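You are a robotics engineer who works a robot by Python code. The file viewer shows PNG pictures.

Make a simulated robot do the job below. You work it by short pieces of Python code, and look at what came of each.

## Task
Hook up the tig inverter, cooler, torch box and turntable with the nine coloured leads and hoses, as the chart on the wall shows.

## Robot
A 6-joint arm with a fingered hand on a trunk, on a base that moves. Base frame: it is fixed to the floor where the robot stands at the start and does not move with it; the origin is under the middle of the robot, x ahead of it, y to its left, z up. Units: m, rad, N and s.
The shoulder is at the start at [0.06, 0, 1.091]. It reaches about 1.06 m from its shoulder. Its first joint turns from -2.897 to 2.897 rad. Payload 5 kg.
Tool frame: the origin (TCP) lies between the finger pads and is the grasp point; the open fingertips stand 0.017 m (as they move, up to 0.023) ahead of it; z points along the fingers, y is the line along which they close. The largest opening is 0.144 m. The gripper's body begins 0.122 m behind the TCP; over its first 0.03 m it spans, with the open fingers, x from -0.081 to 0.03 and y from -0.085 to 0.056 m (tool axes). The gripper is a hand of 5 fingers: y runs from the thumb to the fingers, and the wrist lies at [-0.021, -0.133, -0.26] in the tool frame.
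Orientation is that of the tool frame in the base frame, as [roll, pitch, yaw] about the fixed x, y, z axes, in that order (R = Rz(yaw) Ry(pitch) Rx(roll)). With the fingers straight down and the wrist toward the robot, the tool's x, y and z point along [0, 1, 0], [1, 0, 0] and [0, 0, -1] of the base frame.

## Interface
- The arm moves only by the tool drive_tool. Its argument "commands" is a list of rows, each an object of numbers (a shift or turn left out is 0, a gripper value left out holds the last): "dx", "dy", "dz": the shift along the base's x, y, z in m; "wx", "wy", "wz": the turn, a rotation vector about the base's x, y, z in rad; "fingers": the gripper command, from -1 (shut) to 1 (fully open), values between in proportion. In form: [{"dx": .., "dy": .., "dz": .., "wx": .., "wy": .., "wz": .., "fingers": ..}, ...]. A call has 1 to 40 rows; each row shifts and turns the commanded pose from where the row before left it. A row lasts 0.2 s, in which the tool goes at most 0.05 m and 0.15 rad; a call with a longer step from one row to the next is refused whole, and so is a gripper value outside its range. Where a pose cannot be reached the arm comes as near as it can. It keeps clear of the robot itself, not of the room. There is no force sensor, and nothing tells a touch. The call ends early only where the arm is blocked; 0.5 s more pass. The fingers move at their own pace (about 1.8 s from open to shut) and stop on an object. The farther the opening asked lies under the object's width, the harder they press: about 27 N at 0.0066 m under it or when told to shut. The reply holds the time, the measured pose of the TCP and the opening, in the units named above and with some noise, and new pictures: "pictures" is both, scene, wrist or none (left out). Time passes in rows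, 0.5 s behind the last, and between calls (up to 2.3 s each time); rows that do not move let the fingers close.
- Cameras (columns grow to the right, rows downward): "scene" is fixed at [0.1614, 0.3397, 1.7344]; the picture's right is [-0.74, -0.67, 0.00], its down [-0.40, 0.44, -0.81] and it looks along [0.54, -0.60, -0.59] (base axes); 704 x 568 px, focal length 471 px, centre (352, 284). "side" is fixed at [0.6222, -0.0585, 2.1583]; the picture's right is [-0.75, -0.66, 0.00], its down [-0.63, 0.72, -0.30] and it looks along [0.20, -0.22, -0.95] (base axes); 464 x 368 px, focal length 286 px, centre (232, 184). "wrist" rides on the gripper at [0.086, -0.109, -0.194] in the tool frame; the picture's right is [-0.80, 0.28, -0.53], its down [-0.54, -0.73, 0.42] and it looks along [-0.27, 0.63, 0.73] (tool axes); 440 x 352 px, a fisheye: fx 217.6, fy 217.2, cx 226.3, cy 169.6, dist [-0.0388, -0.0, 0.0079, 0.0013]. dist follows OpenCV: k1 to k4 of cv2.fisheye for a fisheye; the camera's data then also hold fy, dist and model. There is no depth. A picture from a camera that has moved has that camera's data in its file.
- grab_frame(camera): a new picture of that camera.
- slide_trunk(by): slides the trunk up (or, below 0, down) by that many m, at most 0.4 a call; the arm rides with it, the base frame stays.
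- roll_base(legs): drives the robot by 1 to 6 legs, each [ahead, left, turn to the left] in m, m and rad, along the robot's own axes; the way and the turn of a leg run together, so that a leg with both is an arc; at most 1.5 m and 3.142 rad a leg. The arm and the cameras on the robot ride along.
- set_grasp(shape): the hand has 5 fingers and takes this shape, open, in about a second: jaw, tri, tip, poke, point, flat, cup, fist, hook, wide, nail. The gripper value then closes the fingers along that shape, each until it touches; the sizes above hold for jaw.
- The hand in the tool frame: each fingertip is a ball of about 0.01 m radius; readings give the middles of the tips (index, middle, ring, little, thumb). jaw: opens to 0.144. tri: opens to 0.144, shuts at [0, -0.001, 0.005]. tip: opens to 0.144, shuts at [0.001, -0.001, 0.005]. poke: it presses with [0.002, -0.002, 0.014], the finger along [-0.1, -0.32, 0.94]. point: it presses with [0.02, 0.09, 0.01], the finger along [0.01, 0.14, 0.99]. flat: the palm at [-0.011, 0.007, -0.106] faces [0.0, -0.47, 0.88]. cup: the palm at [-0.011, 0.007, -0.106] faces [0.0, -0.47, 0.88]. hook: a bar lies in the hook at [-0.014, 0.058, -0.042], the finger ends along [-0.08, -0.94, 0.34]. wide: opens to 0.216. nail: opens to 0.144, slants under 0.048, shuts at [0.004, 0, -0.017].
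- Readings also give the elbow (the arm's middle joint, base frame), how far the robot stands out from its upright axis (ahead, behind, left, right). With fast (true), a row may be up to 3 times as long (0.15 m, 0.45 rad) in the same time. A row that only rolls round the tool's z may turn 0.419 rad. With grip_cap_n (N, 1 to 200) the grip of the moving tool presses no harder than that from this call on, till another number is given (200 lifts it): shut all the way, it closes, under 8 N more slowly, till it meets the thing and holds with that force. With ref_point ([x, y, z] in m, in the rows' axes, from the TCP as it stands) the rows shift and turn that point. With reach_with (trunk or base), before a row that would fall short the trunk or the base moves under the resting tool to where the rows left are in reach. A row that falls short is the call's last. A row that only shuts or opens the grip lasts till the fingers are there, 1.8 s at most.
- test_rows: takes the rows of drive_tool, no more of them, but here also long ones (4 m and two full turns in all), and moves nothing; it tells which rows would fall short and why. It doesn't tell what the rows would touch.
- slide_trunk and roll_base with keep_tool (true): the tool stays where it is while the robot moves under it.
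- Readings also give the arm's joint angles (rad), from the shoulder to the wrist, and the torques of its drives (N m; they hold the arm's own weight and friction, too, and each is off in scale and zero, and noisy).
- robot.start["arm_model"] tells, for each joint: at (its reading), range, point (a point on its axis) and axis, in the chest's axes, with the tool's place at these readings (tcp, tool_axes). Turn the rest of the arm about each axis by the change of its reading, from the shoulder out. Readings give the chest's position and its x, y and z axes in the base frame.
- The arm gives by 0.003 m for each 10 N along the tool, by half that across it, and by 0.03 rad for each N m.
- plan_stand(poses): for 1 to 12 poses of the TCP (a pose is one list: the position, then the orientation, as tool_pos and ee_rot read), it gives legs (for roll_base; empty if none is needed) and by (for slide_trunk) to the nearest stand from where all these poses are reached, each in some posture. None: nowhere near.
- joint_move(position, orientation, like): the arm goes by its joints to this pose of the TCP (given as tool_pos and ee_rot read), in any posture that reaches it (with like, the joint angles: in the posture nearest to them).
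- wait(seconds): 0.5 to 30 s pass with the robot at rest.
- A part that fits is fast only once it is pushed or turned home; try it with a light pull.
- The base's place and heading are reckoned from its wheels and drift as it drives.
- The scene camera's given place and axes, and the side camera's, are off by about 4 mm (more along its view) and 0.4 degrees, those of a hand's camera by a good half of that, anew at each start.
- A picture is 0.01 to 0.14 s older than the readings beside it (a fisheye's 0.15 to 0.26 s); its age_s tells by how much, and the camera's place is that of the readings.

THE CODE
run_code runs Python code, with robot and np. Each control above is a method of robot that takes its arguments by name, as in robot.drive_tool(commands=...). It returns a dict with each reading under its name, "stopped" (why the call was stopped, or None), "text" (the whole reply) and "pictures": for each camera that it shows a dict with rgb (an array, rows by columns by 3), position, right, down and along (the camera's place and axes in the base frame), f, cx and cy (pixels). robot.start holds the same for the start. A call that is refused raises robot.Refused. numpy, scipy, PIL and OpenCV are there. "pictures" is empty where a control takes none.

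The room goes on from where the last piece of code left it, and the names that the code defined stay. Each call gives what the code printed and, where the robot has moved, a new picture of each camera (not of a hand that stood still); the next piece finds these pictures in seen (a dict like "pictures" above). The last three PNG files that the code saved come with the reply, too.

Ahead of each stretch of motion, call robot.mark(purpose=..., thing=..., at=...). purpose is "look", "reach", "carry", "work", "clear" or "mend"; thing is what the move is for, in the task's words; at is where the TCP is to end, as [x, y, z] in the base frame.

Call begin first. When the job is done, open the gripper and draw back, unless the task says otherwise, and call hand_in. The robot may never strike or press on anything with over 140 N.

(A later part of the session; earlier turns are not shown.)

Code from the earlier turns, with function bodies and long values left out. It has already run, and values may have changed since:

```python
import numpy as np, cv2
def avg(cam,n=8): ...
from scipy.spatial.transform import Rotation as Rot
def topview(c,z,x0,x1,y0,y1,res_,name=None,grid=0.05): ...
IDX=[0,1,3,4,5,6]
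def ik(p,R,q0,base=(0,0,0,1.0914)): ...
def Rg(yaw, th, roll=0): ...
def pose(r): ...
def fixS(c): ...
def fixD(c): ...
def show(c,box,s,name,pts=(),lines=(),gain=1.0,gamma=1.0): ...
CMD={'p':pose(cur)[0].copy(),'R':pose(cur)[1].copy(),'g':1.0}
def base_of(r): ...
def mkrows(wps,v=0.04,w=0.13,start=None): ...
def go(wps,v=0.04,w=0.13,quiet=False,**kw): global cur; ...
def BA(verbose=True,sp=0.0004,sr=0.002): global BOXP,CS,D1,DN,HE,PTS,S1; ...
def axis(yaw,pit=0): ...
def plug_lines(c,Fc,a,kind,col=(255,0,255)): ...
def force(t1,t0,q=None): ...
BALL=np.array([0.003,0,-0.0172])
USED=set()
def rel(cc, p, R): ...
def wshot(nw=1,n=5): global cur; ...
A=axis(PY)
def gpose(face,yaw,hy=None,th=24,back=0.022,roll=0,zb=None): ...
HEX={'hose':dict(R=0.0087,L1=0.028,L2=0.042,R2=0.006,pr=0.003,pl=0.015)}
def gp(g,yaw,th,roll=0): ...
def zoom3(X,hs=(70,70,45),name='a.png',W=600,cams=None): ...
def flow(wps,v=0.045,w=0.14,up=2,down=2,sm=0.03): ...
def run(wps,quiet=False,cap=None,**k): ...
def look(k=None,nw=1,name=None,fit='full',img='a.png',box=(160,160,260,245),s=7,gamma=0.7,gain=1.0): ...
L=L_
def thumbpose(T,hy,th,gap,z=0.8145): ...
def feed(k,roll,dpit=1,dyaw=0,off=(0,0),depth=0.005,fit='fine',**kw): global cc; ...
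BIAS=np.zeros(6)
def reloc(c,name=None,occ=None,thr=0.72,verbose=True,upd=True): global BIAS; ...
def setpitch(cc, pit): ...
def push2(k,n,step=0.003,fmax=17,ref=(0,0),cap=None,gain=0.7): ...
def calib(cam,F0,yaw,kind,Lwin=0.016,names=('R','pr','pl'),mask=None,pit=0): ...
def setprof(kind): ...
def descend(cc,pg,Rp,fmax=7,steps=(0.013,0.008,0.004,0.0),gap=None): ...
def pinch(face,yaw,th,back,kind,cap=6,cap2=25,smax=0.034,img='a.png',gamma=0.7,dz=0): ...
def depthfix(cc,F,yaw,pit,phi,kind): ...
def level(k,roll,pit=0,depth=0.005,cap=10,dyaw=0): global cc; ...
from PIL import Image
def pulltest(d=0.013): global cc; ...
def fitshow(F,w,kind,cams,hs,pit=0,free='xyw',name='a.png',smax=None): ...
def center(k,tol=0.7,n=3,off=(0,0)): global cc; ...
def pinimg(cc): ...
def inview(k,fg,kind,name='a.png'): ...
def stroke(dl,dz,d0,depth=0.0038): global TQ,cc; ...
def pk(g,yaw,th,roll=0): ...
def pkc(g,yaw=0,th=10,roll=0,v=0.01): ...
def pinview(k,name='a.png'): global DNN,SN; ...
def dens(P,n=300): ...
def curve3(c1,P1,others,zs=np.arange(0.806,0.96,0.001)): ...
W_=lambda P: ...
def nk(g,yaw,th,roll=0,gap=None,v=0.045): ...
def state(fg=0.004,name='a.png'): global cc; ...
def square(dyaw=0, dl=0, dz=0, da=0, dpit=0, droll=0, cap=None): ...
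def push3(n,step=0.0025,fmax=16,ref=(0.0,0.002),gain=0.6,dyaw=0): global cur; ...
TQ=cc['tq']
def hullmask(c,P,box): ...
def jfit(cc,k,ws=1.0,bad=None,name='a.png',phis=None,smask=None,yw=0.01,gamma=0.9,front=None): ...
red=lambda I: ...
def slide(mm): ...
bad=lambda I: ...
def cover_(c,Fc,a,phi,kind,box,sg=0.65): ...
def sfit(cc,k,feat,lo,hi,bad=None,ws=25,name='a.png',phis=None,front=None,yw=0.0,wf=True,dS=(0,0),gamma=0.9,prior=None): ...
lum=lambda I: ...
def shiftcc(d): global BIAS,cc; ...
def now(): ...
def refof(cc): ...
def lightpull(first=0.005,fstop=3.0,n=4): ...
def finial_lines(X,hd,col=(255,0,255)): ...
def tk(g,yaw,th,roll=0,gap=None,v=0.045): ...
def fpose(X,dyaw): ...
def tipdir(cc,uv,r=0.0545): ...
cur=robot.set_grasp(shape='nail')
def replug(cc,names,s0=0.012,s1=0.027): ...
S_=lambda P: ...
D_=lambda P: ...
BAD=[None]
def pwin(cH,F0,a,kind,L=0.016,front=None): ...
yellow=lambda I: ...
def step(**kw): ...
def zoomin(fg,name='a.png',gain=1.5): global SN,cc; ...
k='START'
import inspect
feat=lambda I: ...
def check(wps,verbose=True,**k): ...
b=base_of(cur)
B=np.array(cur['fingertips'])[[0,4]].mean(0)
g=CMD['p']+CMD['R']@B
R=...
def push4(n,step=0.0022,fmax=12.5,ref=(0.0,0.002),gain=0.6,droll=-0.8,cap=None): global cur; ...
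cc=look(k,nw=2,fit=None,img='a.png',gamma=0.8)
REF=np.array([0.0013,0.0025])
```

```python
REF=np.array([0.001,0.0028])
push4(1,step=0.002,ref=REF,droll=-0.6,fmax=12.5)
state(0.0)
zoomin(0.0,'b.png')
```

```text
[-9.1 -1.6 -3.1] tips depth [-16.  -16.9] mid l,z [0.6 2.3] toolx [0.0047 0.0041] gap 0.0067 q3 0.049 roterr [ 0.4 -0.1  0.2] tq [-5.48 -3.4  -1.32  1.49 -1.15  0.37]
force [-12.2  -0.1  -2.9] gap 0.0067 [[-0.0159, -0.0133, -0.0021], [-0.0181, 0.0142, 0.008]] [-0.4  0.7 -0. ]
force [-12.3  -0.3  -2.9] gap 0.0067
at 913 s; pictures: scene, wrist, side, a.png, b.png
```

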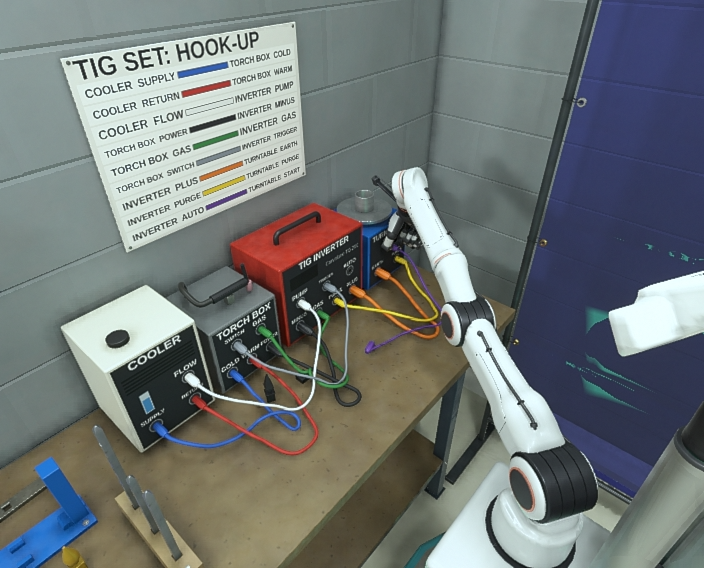

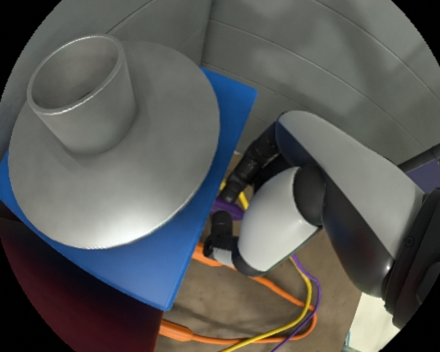

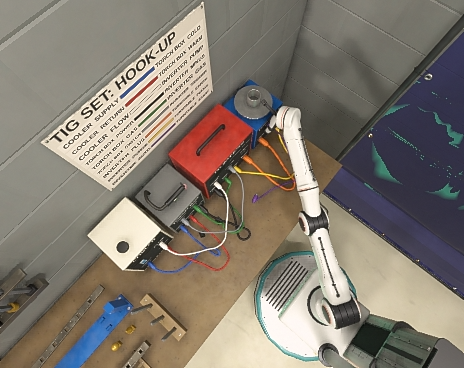

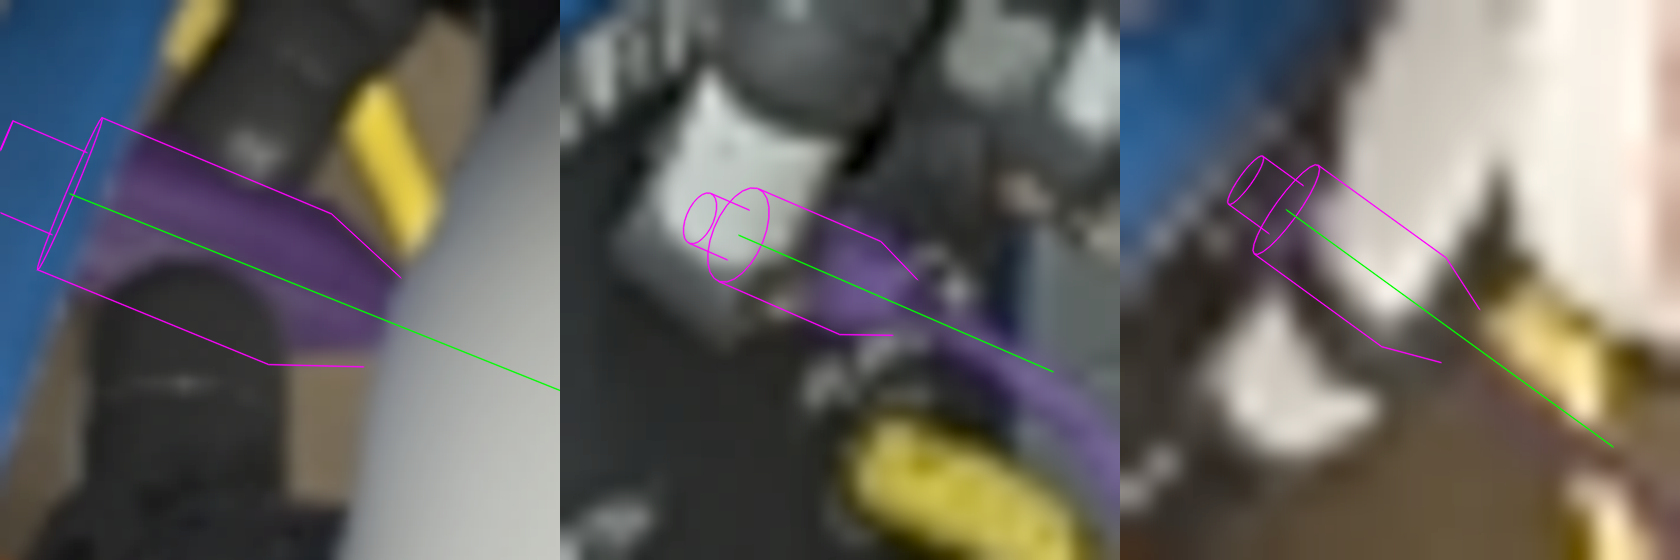

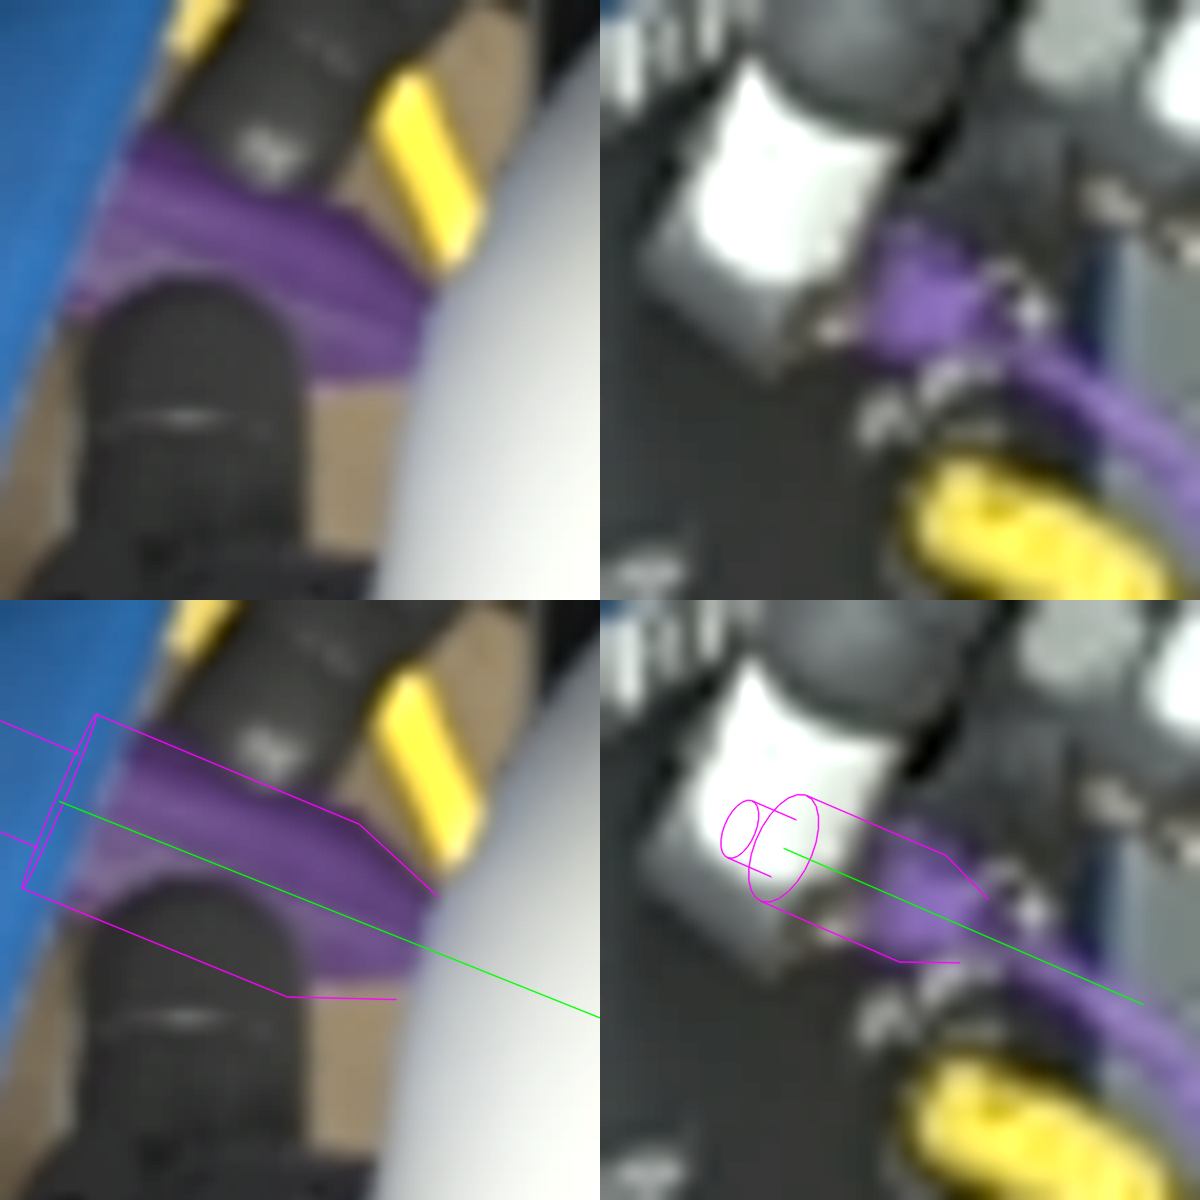

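```python
robot.mark(purpose='work',thing='light pull on purple plug in START',at=(CMD['p']-A*0.006).tolist())
for i in range(4):
    s=-0.005 if i==0 else -0.0015
    push4(1,step=s,ref=REF,droll=-s*330,gain=0.4)
    f=force(cur['joint torques'],TQ)
    if f[0]>3.5: break
state(0.0)
```

```text
[ 2.1 -4.7 -2.3] tips depth [-18.3 -17.5] mid l,z [1.5 3.1] toolx [0.0047 0.006 ] gap 0.0075 q3 0.044 roterr [-0.4  0.1  0.2] tq [-2.44 -2.34  0.39  0.77  0.44 -0.03]
[ 6.5 -4.  -3. ] tips depth [-18.3 -16.6] mid l,z [3.2 2. ] toolx [0.0043 0.0068] gap 0.0075 q3 0.101 roterr [0.5 0.2 0.2] tq [-0.01 -2.62  0.12 -0.14  0.78 -0.19]
force [ 7.8 -4.2 -3.4] gap 0.0075 [[-0.0187, -0.0105, -0.0036], [-0.018, 0.0162, 0.0094]] [ 3.6  2.8 -0.4]
at 915 s; pictures: scene, wrist, side, a.png
```

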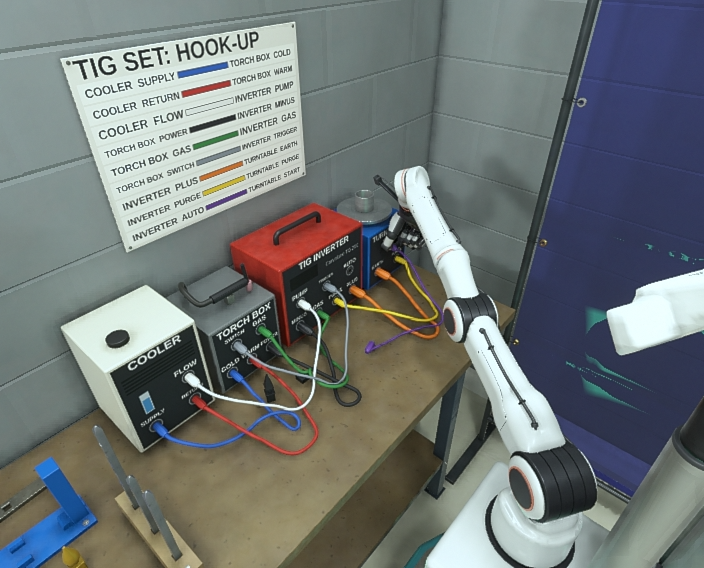

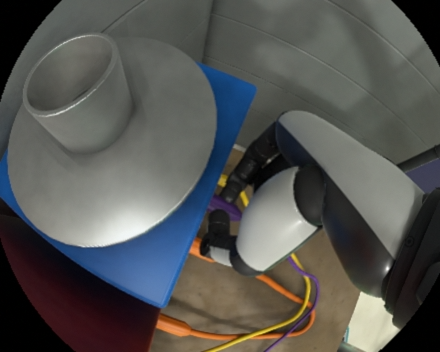

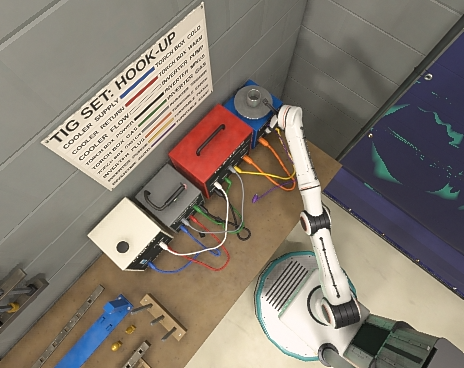

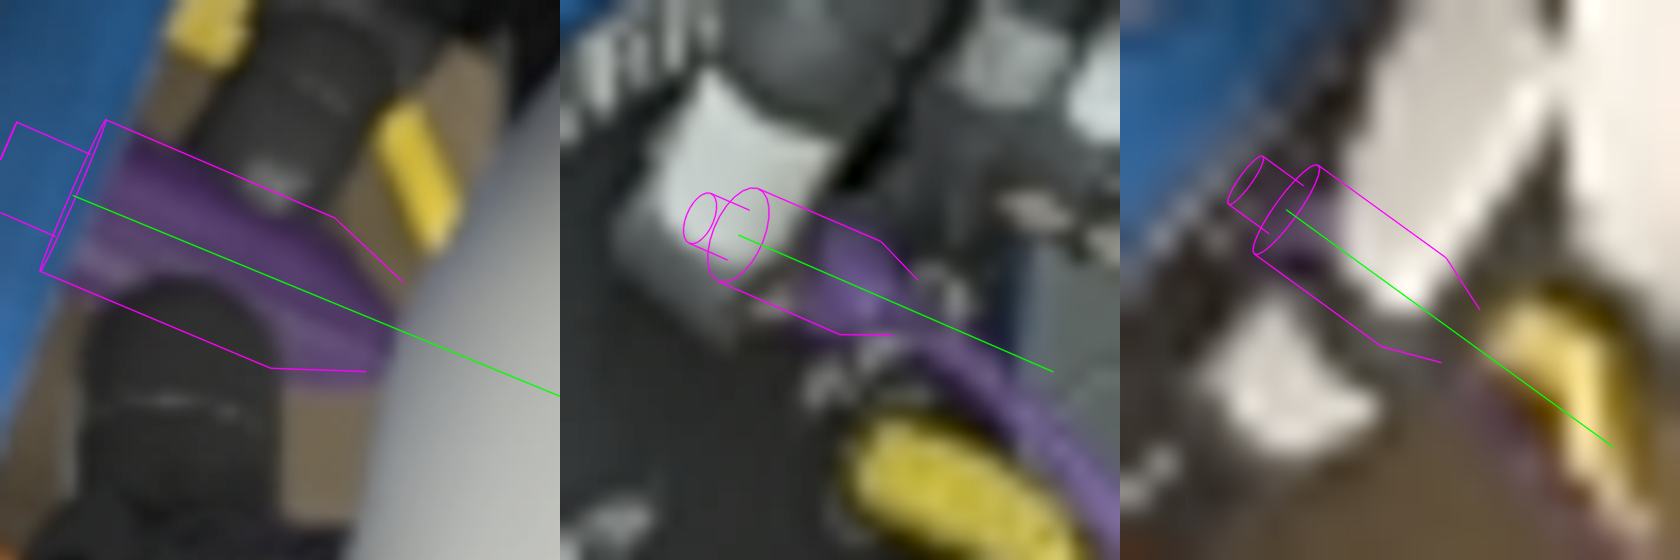

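```python
p,R=pose(cur); CMD['R']=R
p1=CMD['p']+A*0.0025-L*0.0018
robot.mark(purpose='clear',thing='purple plug in START',at=p1.tolist())
R1=Rot.from_rotvec(np.radians(-1.0)*A).as_matrix()@R
go([(p1,R1,-1,0.004),(p1,R1,0.028)]); USED.add('START')
state(0.0); print(cur['joint angles'])
# plan the retreat
p,R=pose(cur); CMD['R']=R
for path in ([(CMD['p']-R[:,2]*0.04-A*0.012,R,0.028,0.015)],[(CMD['p']-R[:,2]*0.04-A*0.004,R,0.028,0.015)],[(CMD['p']-R[:,2]*0.04-A*0.004,R,0.028,0.015),(CMD['p']-R[:,2]*0.045-A*0.05,R,0.028,0.025)]):
    check(path); print(robot.test_rows(commands=mkrows(path)[0])['text'].split('\n')[0])
print(R[:,2])
```

```text
t916.9 tcp [ 0.9319 -0.6858  0.9232] err mm [1.9 2.  1.8] rot [-0.  -0.3 -0.6] gap 0.0294 q [ 0.58  1.22  0.07 -0.71  1.76  0.56]
force [ 2.1 -0.7 -0.3] gap 0.0293 [[-0.0196, -0.0256, -0.0055], [-0.0183, 0.0236, 0.0118]] [1.9 2.  1.9]
[0.581, 1.216, 0.0, 0.068, -0.714, 1.765, 0.564]
rows 3 ikerr 0.0000 jump 0.29 marg 0.30 qend [ 0.62  1.02  0.34 -0.65  1.66  0.59] clear {'knuckle-tt': 28}
every row is in reach
rows 3 ikerr 0.0032 jump 0.16 marg 0.17 qend [ 0.61  1.1   0.21 -0.69  1.72  0.56] clear {'knuckle-tt': 25, 'thumb-tt': 28}
would fall short: row 3 (row 3: the arm is stretched; short by 0.008 m and 0.0 rad; the last pose is in reach with the trunk moved by 0.05 m; with reach_with the robot looks for a place from which the rows are in reach)
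rows 5 ikerr 0.0032 jump 0.36 marg 0.17 qend [ 0.65  0.78  0.75 -0.56  1.43  0.67] clear {'knuckle-tt': 25, 'thumb-tt': 28}
would fall short: row 3, 4, 5 (row 3: the arm is stretched; short by 0.008 m and 0.0 rad; another posture of the arm reaches the last pose; with reach_with the robot looks for a place from which the rows are in reach)
[ 0.2794  0.288  -0.916 ]
at 917 s; pictures: scene, wrist, side, a.png
```

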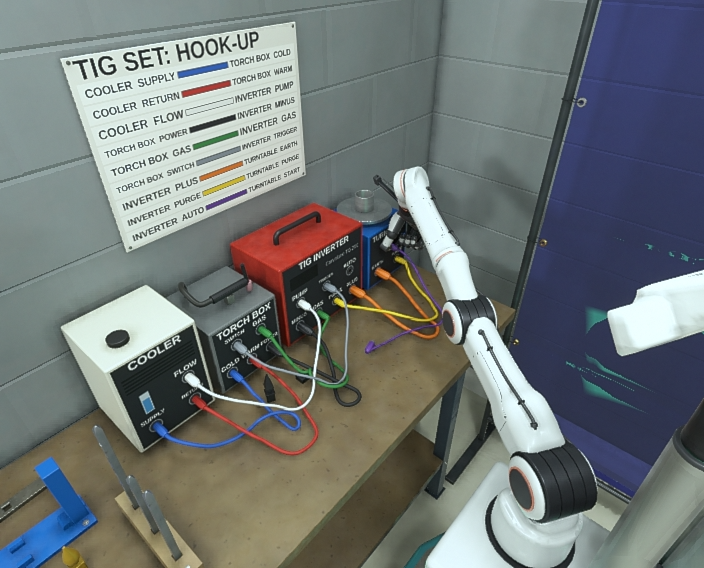

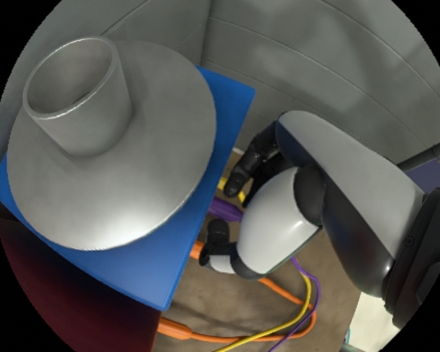

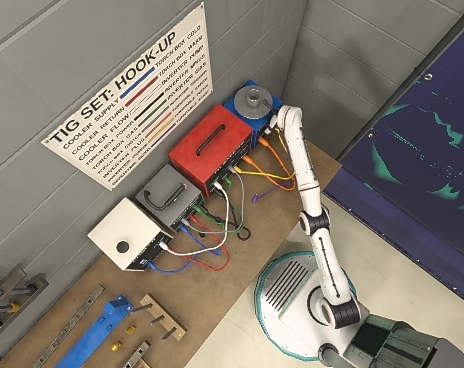

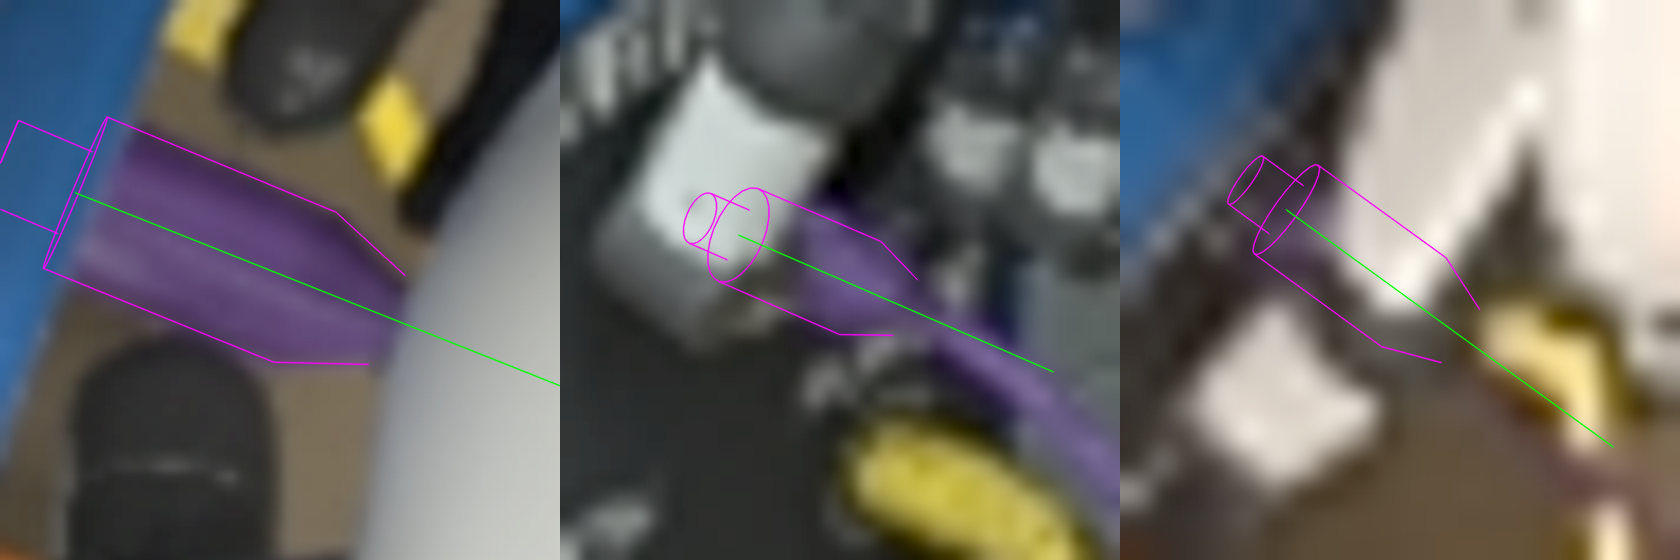

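```python
SN=fixS(avg('scene',16)[0]); DNN=fixD(avg('side',12)[0])
a=topview(SN,0.8205,0.66,0.96,-0.66,-0.28,0.0005); b=topview(DNN,0.8205,0.66,0.96,-0.66,-0.28,0.0005)
Image.fromarray(np.hstack([a,b])).save('a.png')
zoom3([0.755,-0.405,0.82],hs=(22,14),name='b.png',W=700,cams=(SN,DNN))
```

```text
at 917 s; pictures: a.png, b.png
```

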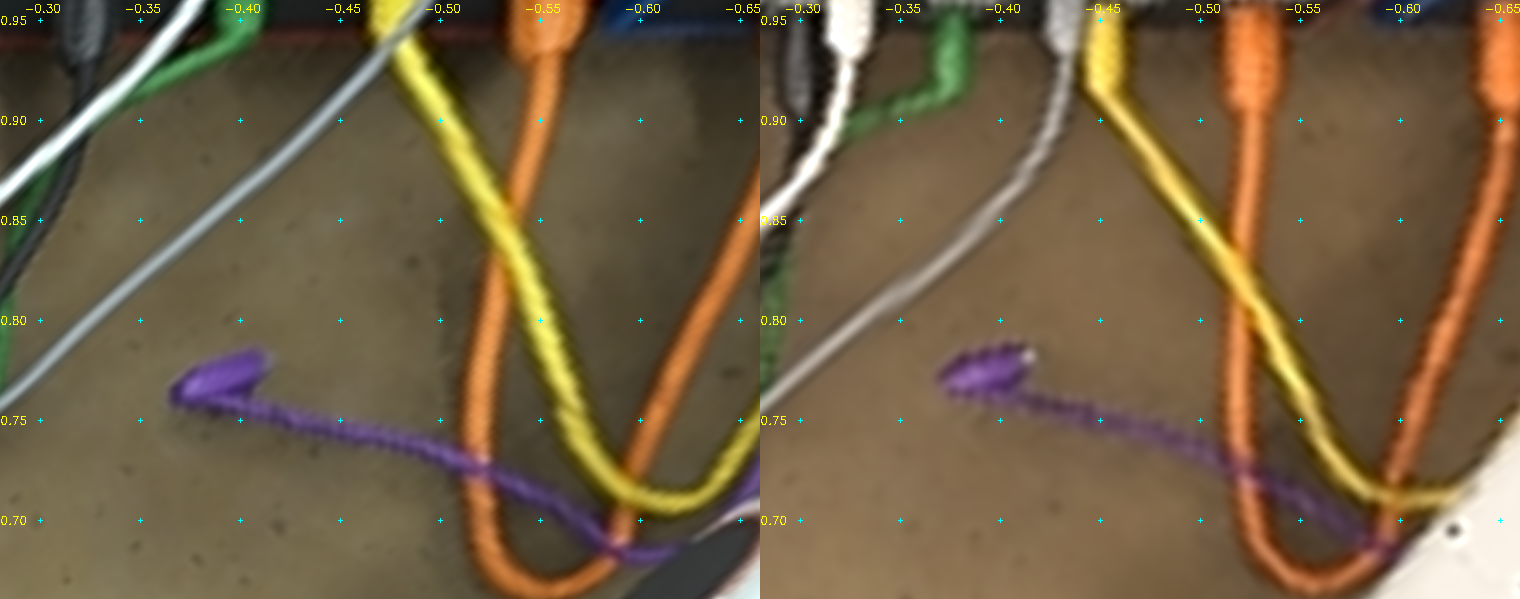

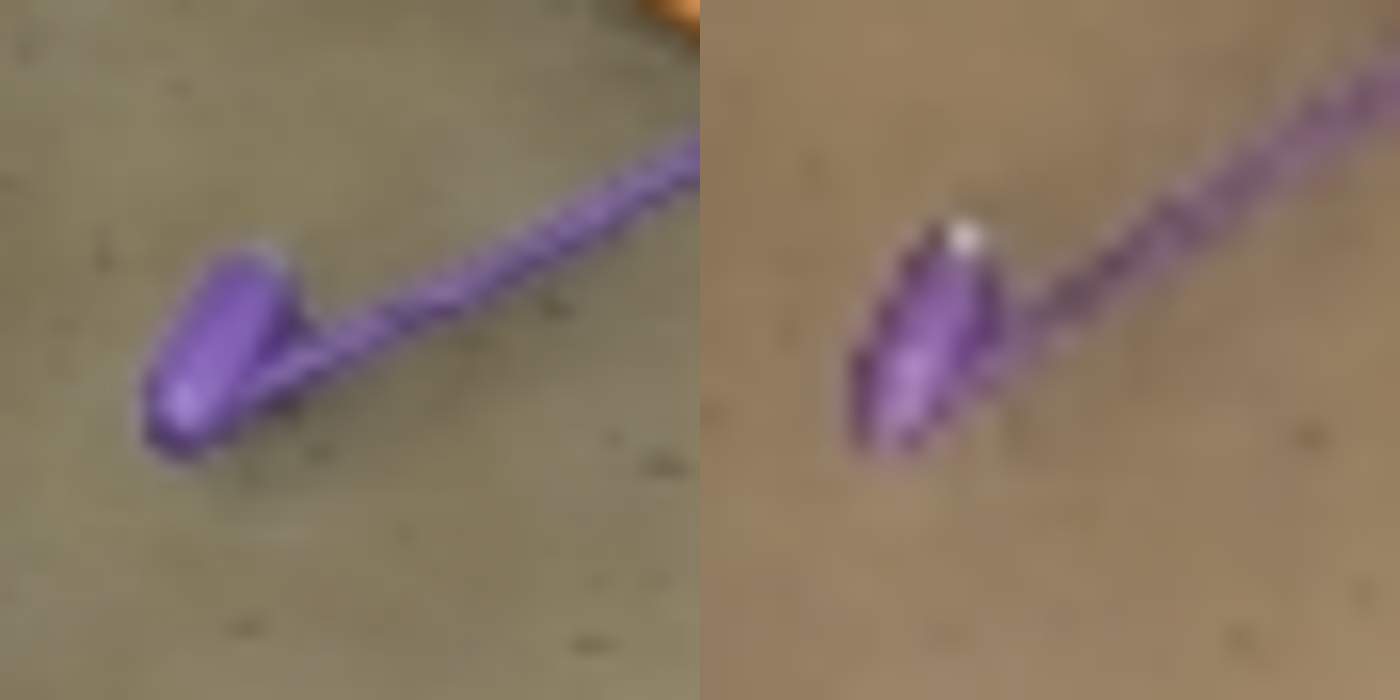

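```python
f=fitshow(np.array([0.779,-0.408,0.8205]),-72,'signal',(SN,DNN),(20,13),smax=0.025); PF,PW=f[0],f[1]
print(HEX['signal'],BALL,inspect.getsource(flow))
p,R=pose(cur); CMD['R']=R
w1=(CMD['p']-R[:,2]*0.04-A*0.012,R,0.028,0.015)
hov=nk([0.771,-0.448,0.86],-10,24,0,0.003,0.045)
mid=(np.array([0.86,-0.62,0.975]),Rg(-3,24,8),0.02,0.045)
for up in (0.010,0.012,0.014):
    w1=(CMD['p']-R[:,2]*0.04-A*up,R,0.028,0.015)
    path=[w1,mid,hov]; check(path); print(up,robot.test_rows(commands=mkrows(path)[0])['text'].split('\n')[0])
print(hov[0],w1[0])
```

```text
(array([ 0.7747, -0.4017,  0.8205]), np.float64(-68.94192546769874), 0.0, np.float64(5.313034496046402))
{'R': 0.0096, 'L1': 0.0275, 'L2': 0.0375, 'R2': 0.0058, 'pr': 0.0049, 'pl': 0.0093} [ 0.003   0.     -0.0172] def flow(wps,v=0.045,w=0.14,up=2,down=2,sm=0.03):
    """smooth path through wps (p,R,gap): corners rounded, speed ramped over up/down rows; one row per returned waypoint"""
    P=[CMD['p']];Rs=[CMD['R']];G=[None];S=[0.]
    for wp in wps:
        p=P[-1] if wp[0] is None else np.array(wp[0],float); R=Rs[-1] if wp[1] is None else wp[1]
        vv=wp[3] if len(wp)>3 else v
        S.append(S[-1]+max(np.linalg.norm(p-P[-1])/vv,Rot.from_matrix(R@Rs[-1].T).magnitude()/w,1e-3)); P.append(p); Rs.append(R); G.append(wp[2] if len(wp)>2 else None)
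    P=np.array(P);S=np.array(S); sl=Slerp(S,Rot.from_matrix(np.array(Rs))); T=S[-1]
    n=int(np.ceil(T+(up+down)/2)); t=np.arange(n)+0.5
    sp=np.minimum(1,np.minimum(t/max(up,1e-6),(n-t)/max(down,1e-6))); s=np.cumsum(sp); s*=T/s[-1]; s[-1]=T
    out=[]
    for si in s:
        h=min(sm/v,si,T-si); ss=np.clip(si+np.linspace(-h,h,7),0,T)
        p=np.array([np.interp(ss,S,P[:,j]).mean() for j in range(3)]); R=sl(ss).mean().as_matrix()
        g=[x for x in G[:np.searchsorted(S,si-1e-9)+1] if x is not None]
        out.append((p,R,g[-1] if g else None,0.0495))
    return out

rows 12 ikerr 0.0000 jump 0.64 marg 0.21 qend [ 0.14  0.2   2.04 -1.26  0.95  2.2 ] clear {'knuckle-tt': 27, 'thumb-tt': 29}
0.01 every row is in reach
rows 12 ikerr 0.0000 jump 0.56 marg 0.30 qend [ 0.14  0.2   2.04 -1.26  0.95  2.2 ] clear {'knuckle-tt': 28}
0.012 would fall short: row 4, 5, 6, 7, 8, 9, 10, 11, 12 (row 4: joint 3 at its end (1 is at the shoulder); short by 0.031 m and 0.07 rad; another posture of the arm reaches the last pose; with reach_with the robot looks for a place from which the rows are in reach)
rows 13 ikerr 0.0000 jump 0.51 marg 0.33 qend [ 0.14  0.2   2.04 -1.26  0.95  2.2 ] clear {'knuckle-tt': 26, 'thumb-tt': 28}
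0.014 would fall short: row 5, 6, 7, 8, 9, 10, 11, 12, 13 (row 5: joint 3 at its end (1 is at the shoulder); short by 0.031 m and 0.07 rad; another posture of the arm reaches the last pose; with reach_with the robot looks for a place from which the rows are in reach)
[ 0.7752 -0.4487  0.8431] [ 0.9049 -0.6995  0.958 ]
at 917 s; pictures: scene, wrist, side, a.png
```

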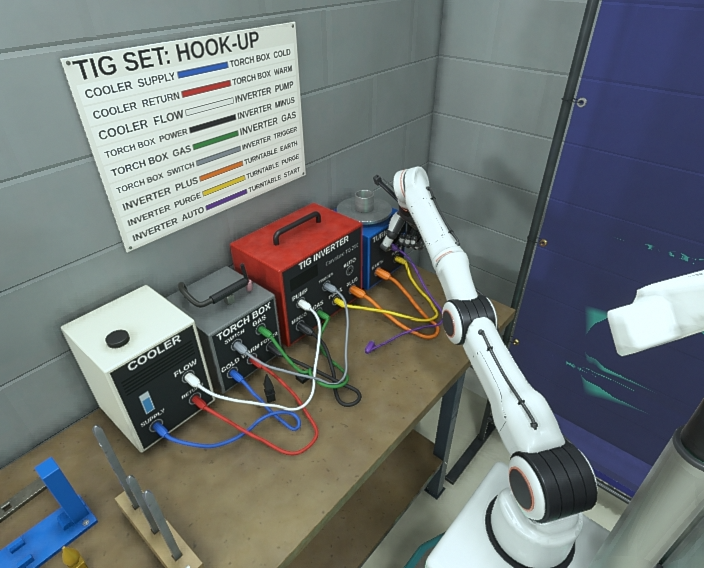

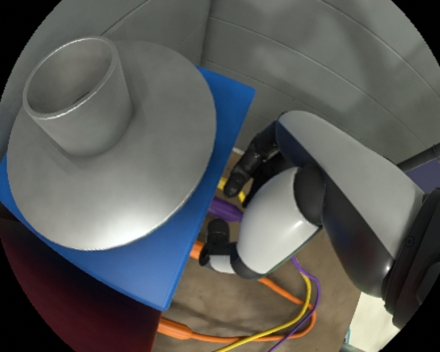

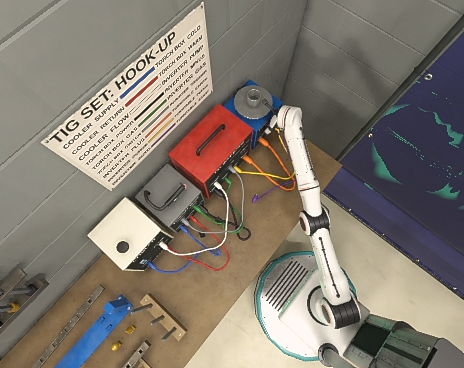

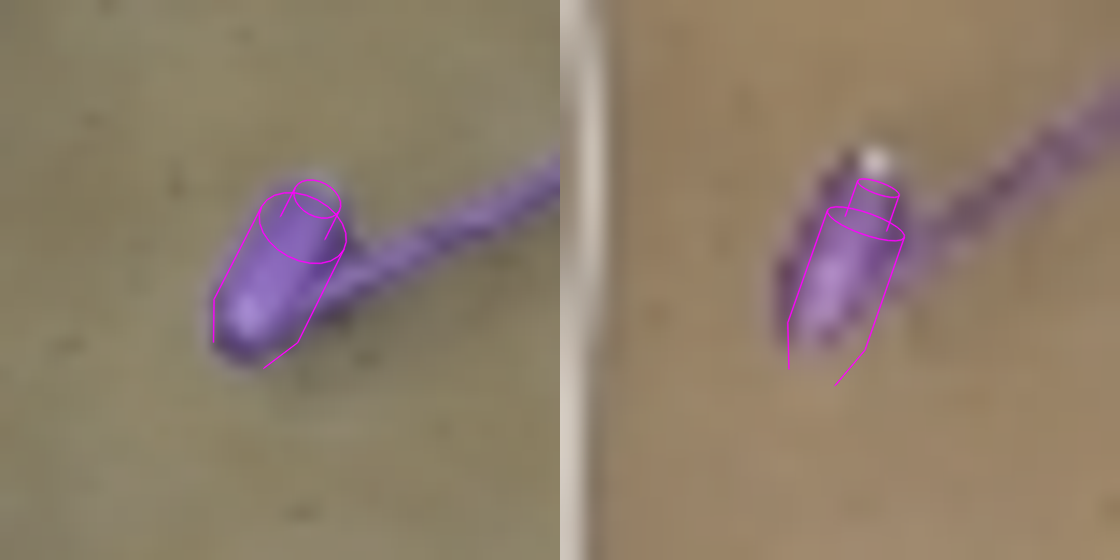

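```python
w1=(CMD['p']-R[:,2]*0.04-A*0.010,R,0.028,0.015)
mid2=nk([0.778,-0.475,0.905],-9,24,1,0.003,0.045)
hov=nk([0.771,-0.448,0.85],-10,24,0,0.003,0.025)
path=[w1,mid,mid2,hov]; print(check(path)); t=robot.test_rows(commands=mkrows(path)[0])['text'].split('\n')[0]; print(t)
if t.startswith('every'):
    robot.mark(purpose='reach',thing='second purple plug',at=hov[0].tolist())
    go(path)
    p,R=pose(cur)
    if np.linalg.norm(p-CMD['p'])>0.008: print(cur['text']); CMD['p'],CMD['R']=p,R
    cc=reloc(wshot(2),verbose=True)
```

```text
rows 14 ikerr 0.0000 jump 0.64 marg 0.21 qend [ 0.14  0.21  2.05 -1.28  0.93  2.23] clear {'knuckle-tt': 27, 'thumb-tt': 29}
True
every row is in reach
t921.8 tcp [ 0.7757 -0.4447  0.8318] err mm [ 0.5  4.  -1.3] rot [-0.1  0.2  0.3] gap 0.0036 q [ 0.13  0.22  2.05 -1.28  0.94  2.23]
reloc [ 0.2  0.8  0.9  0.3 -1.  -1.1] AUTO:0.98(-0.0,0.1)
at 923 s; pictures: scene, wrist, side
```

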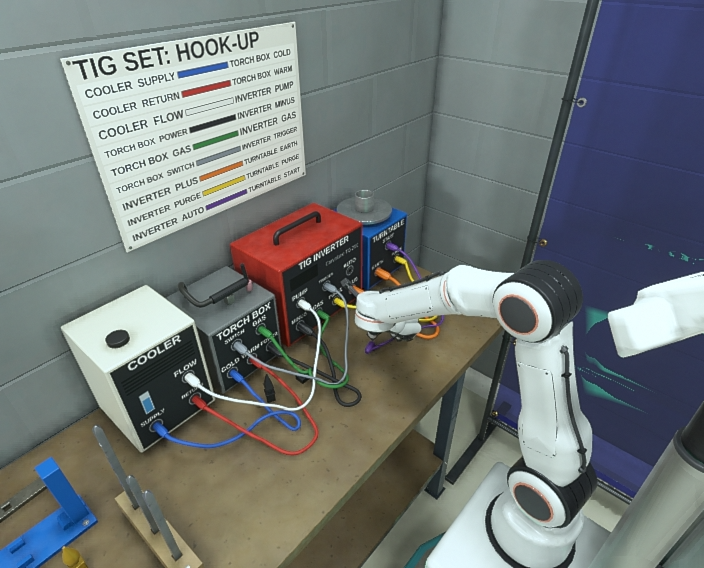

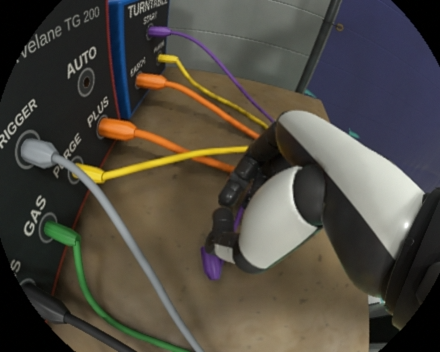

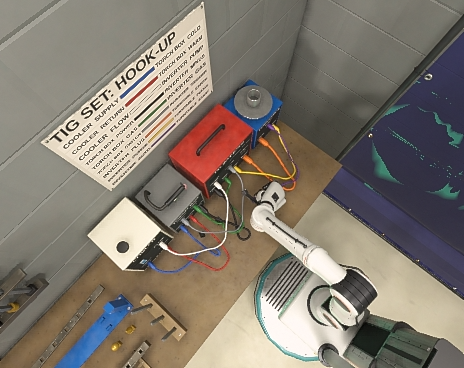

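```python
a=topview(cc,0.8205,0.70,0.90,-0.50,-0.28,0.0003); b=topview(SN,0.8205,0.70,0.90,-0.50,-0.28,0.0003)
Image.fromarray(np.hstack([a,b])).save('a.png')
print(cc['position'], (cc['tp']+cc['tips'][[0,4]]@cc['tR'].T))
show(cc,(175,180,275,290),7,'b.png',lines=plug_lines(cc,PF,axis(PW),'signal'),gamma=0.8);
```

```text
[ 0.7918 -0.335   1.0457] [[ 0.7719 -0.4545  0.8507]
 [ 0.7732 -0.4301  0.8506]]
at 923 s; pictures: a.png, b.png
```

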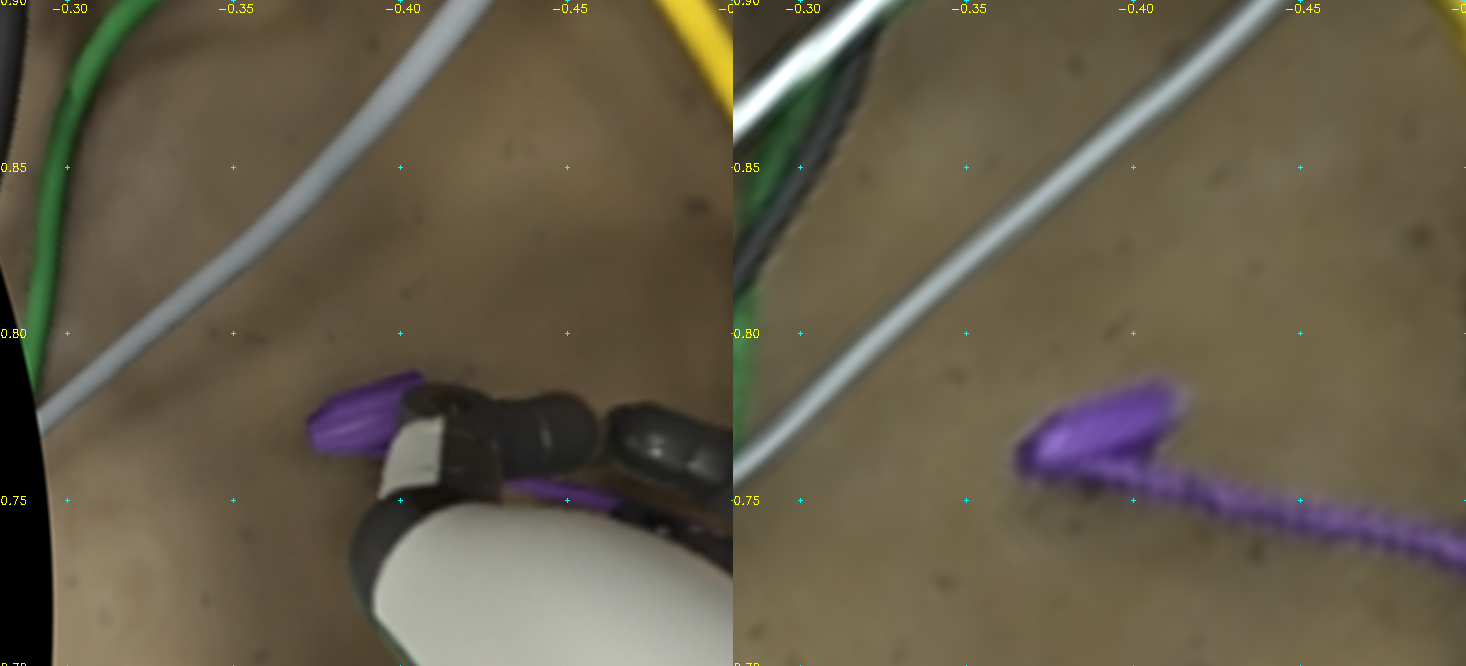

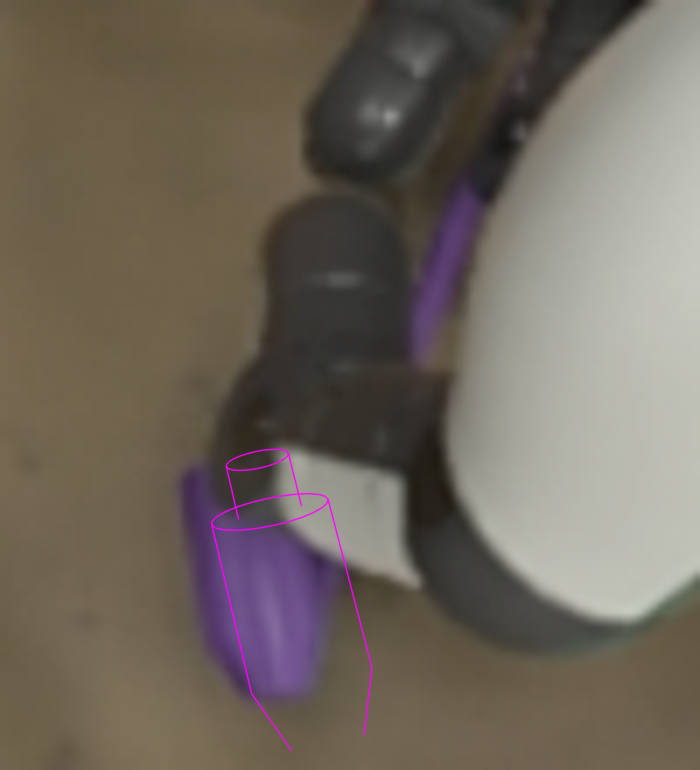

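```python
def tw(g,yaw,th,roll=0,gap=None,v=0.02): return rel(cc,*gp(g,yaw,th,roll))+(gap,v)
path=[tw([0.765,-0.452,0.826],-10,24,0,0.003,0.015),tw([0.765,-0.452,0.8135],-10,24,0,0.003,0.007)]
robot.mark(purpose='work',thing='purple lead, to unfold its plug',at=gp([0.70,-0.44,0.813],-10,24)[0].tolist())
print(check(path)); go(path); p,R=pose(cur); T=p+(cc['tp']-cc['tp0'])+np.array(cur['fingertips'])[[0,4]]@R.T; print(T,force(cur['joint torques'],cc['tq']))
if T[:,2].max()<0.816:
    dz=np.clip(0.8130-T[:,2].mean(),-0.0015,0.0015); p0=CMD['p']+[0,0,dz]
    run([(p0+[-0.062,0.012,0],None,0.003,0.014)],up=1,down=1)
    cc=reloc(wshot(2),verbose=False); print(cc['tp']+cc['tips'][[0,4]]@cc['tR'].T)
    Image.fromarray(topview(cc,0.8205,0.66,0.86,-0.50,-0.28,0.0003)).save('a.png')
```

```text
rows 4 ikerr 0.0000 jump 0.04 marg 0.48 qend [ 0.16  0.27  2.09 -1.34  0.86  2.36] clear {}
True
t923.9 tcp [ 0.7684 -0.456   0.7969] err mm [-0.9  2.2  0.4] rot [-0.2  0.4  0.6] gap 0.0031 q [ 0.16  0.26  2.09 -1.34  0.87  2.35]
[[ 0.7654 -0.4664  0.8153]
 [ 0.7666 -0.4421  0.8153]] [ 0.8 -1.5  0.8]
rows 6 ikerr 0.0000 jump 0.04 marg 0.28 qend [ 0.16  0.12  2.28 -1.39  0.84  2.44] clear {}
t925.8 tcp [ 0.7094 -0.443   0.7963] err mm [2.1 3.2 1.3] rot [-0.3  0.3  0.5] gap 0.0033 q [ 0.15  0.13  2.28 -1.39  0.85  2.43]
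[[ 0.7058 -0.4531  0.8134]
 [ 0.7066 -0.4282  0.8135]]
at 927 s; pictures: scene, wrist, side, a.png
```

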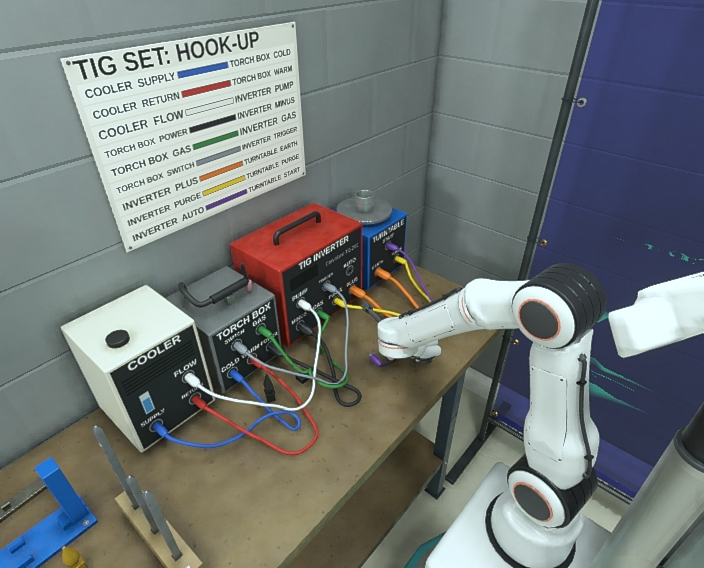

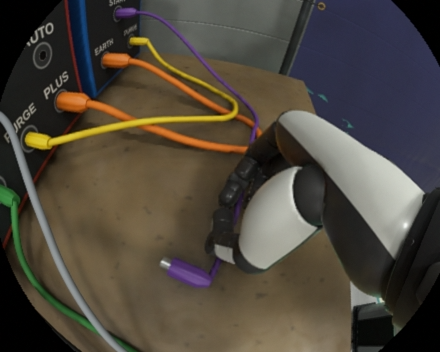

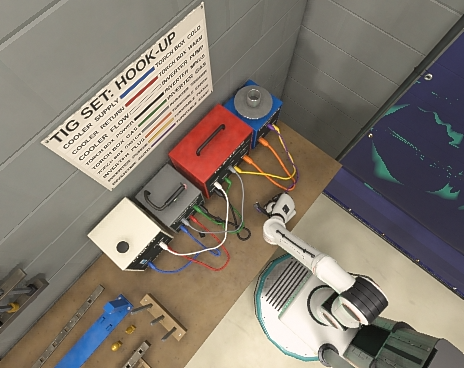

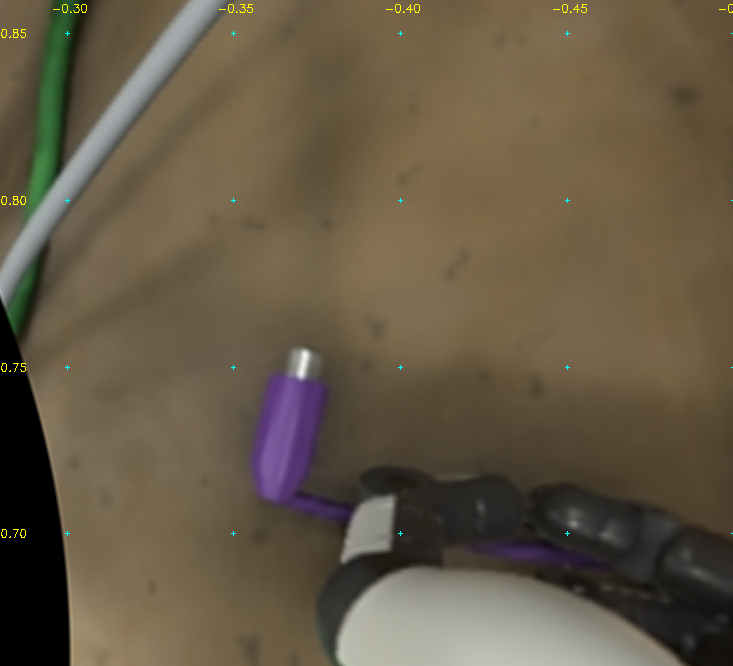

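```python
BAD[0]=None
f=fitshow(np.array([0.746,-0.370,0.8205]),-11,'signal',(cc,),(32,),name='b.png'); F2,w2=f[0],f[1]
TH=24; BK=0.0225; k='AUTO'; ROLL=18
def gp2(F,w,HY):
    pg,Rp=gpose(F,w,HY,TH,BK,-2.5,0.8116); return pg+np.cross([0,0,1.],axis(w))*(-0.0015),Rp
pg,Rp=gp2(F2,w2,w2-4)
robot.mark(purpose='reach',thing='second purple plug',at=pg.tolist())
path=[(CMD['p']+[0.006,0,0.014],None,0.003,0.012),(CMD['p']+[0.010,0.012,0.034],None,0.01,0.02),rel(cc,pg+[0,-0.008,0.036],Rp)+(0.03,0.025),rel(cc,pg+[0,0,0.022],Rp)+(0.03,0.012)]
run(path,up=0.5,down=1,sm=0.012)
cc=reloc(wshot(3),verbose=True); f=fitshow(F2,w2,'signal',(cc,),(32,),name='a.png'); print(cc['tp']+cc['tips'][[0,4]]@cc['tR'].T)
Image.fromarray(topview(cc,0.8205,0.66,0.82,-0.46,-0.30,0.00025)).save('c.png')
```

```text
(array([ 0.7459, -0.3699,  0.8205]), np.float64(-13.340593903050113), 0.0, np.float64(4.611251824814317))
rows 7 ikerr 0.0000 jump 0.12 marg 0.30 qend [-0.08  0.19  2.16 -1.32  1.18  2.43] clear {}
t928.6 tcp [ 0.7269 -0.3695  0.8157] err mm [ 1.2  2.9 -0. ] rot [-0.2  0.4  0.2] gap 0.0296 q [-0.09  0.19  2.15 -1.32  1.2   2.42]
reloc [ 0.3  1.1  1.2 -0.4 -1.7 -0.9] AUTO:0.97(-0.0,0.1)
(array([ 0.7484, -0.3683,  0.8205]), np.float64(-10.723029404836383), 0.0, np.float64(3.984759880560937))
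[[ 0.7149 -0.3916  0.8345]
 [ 0.731  -0.3408  0.8334]]
at 930 s; pictures: scene, wrist, side, b.png, a.png, c.png
```

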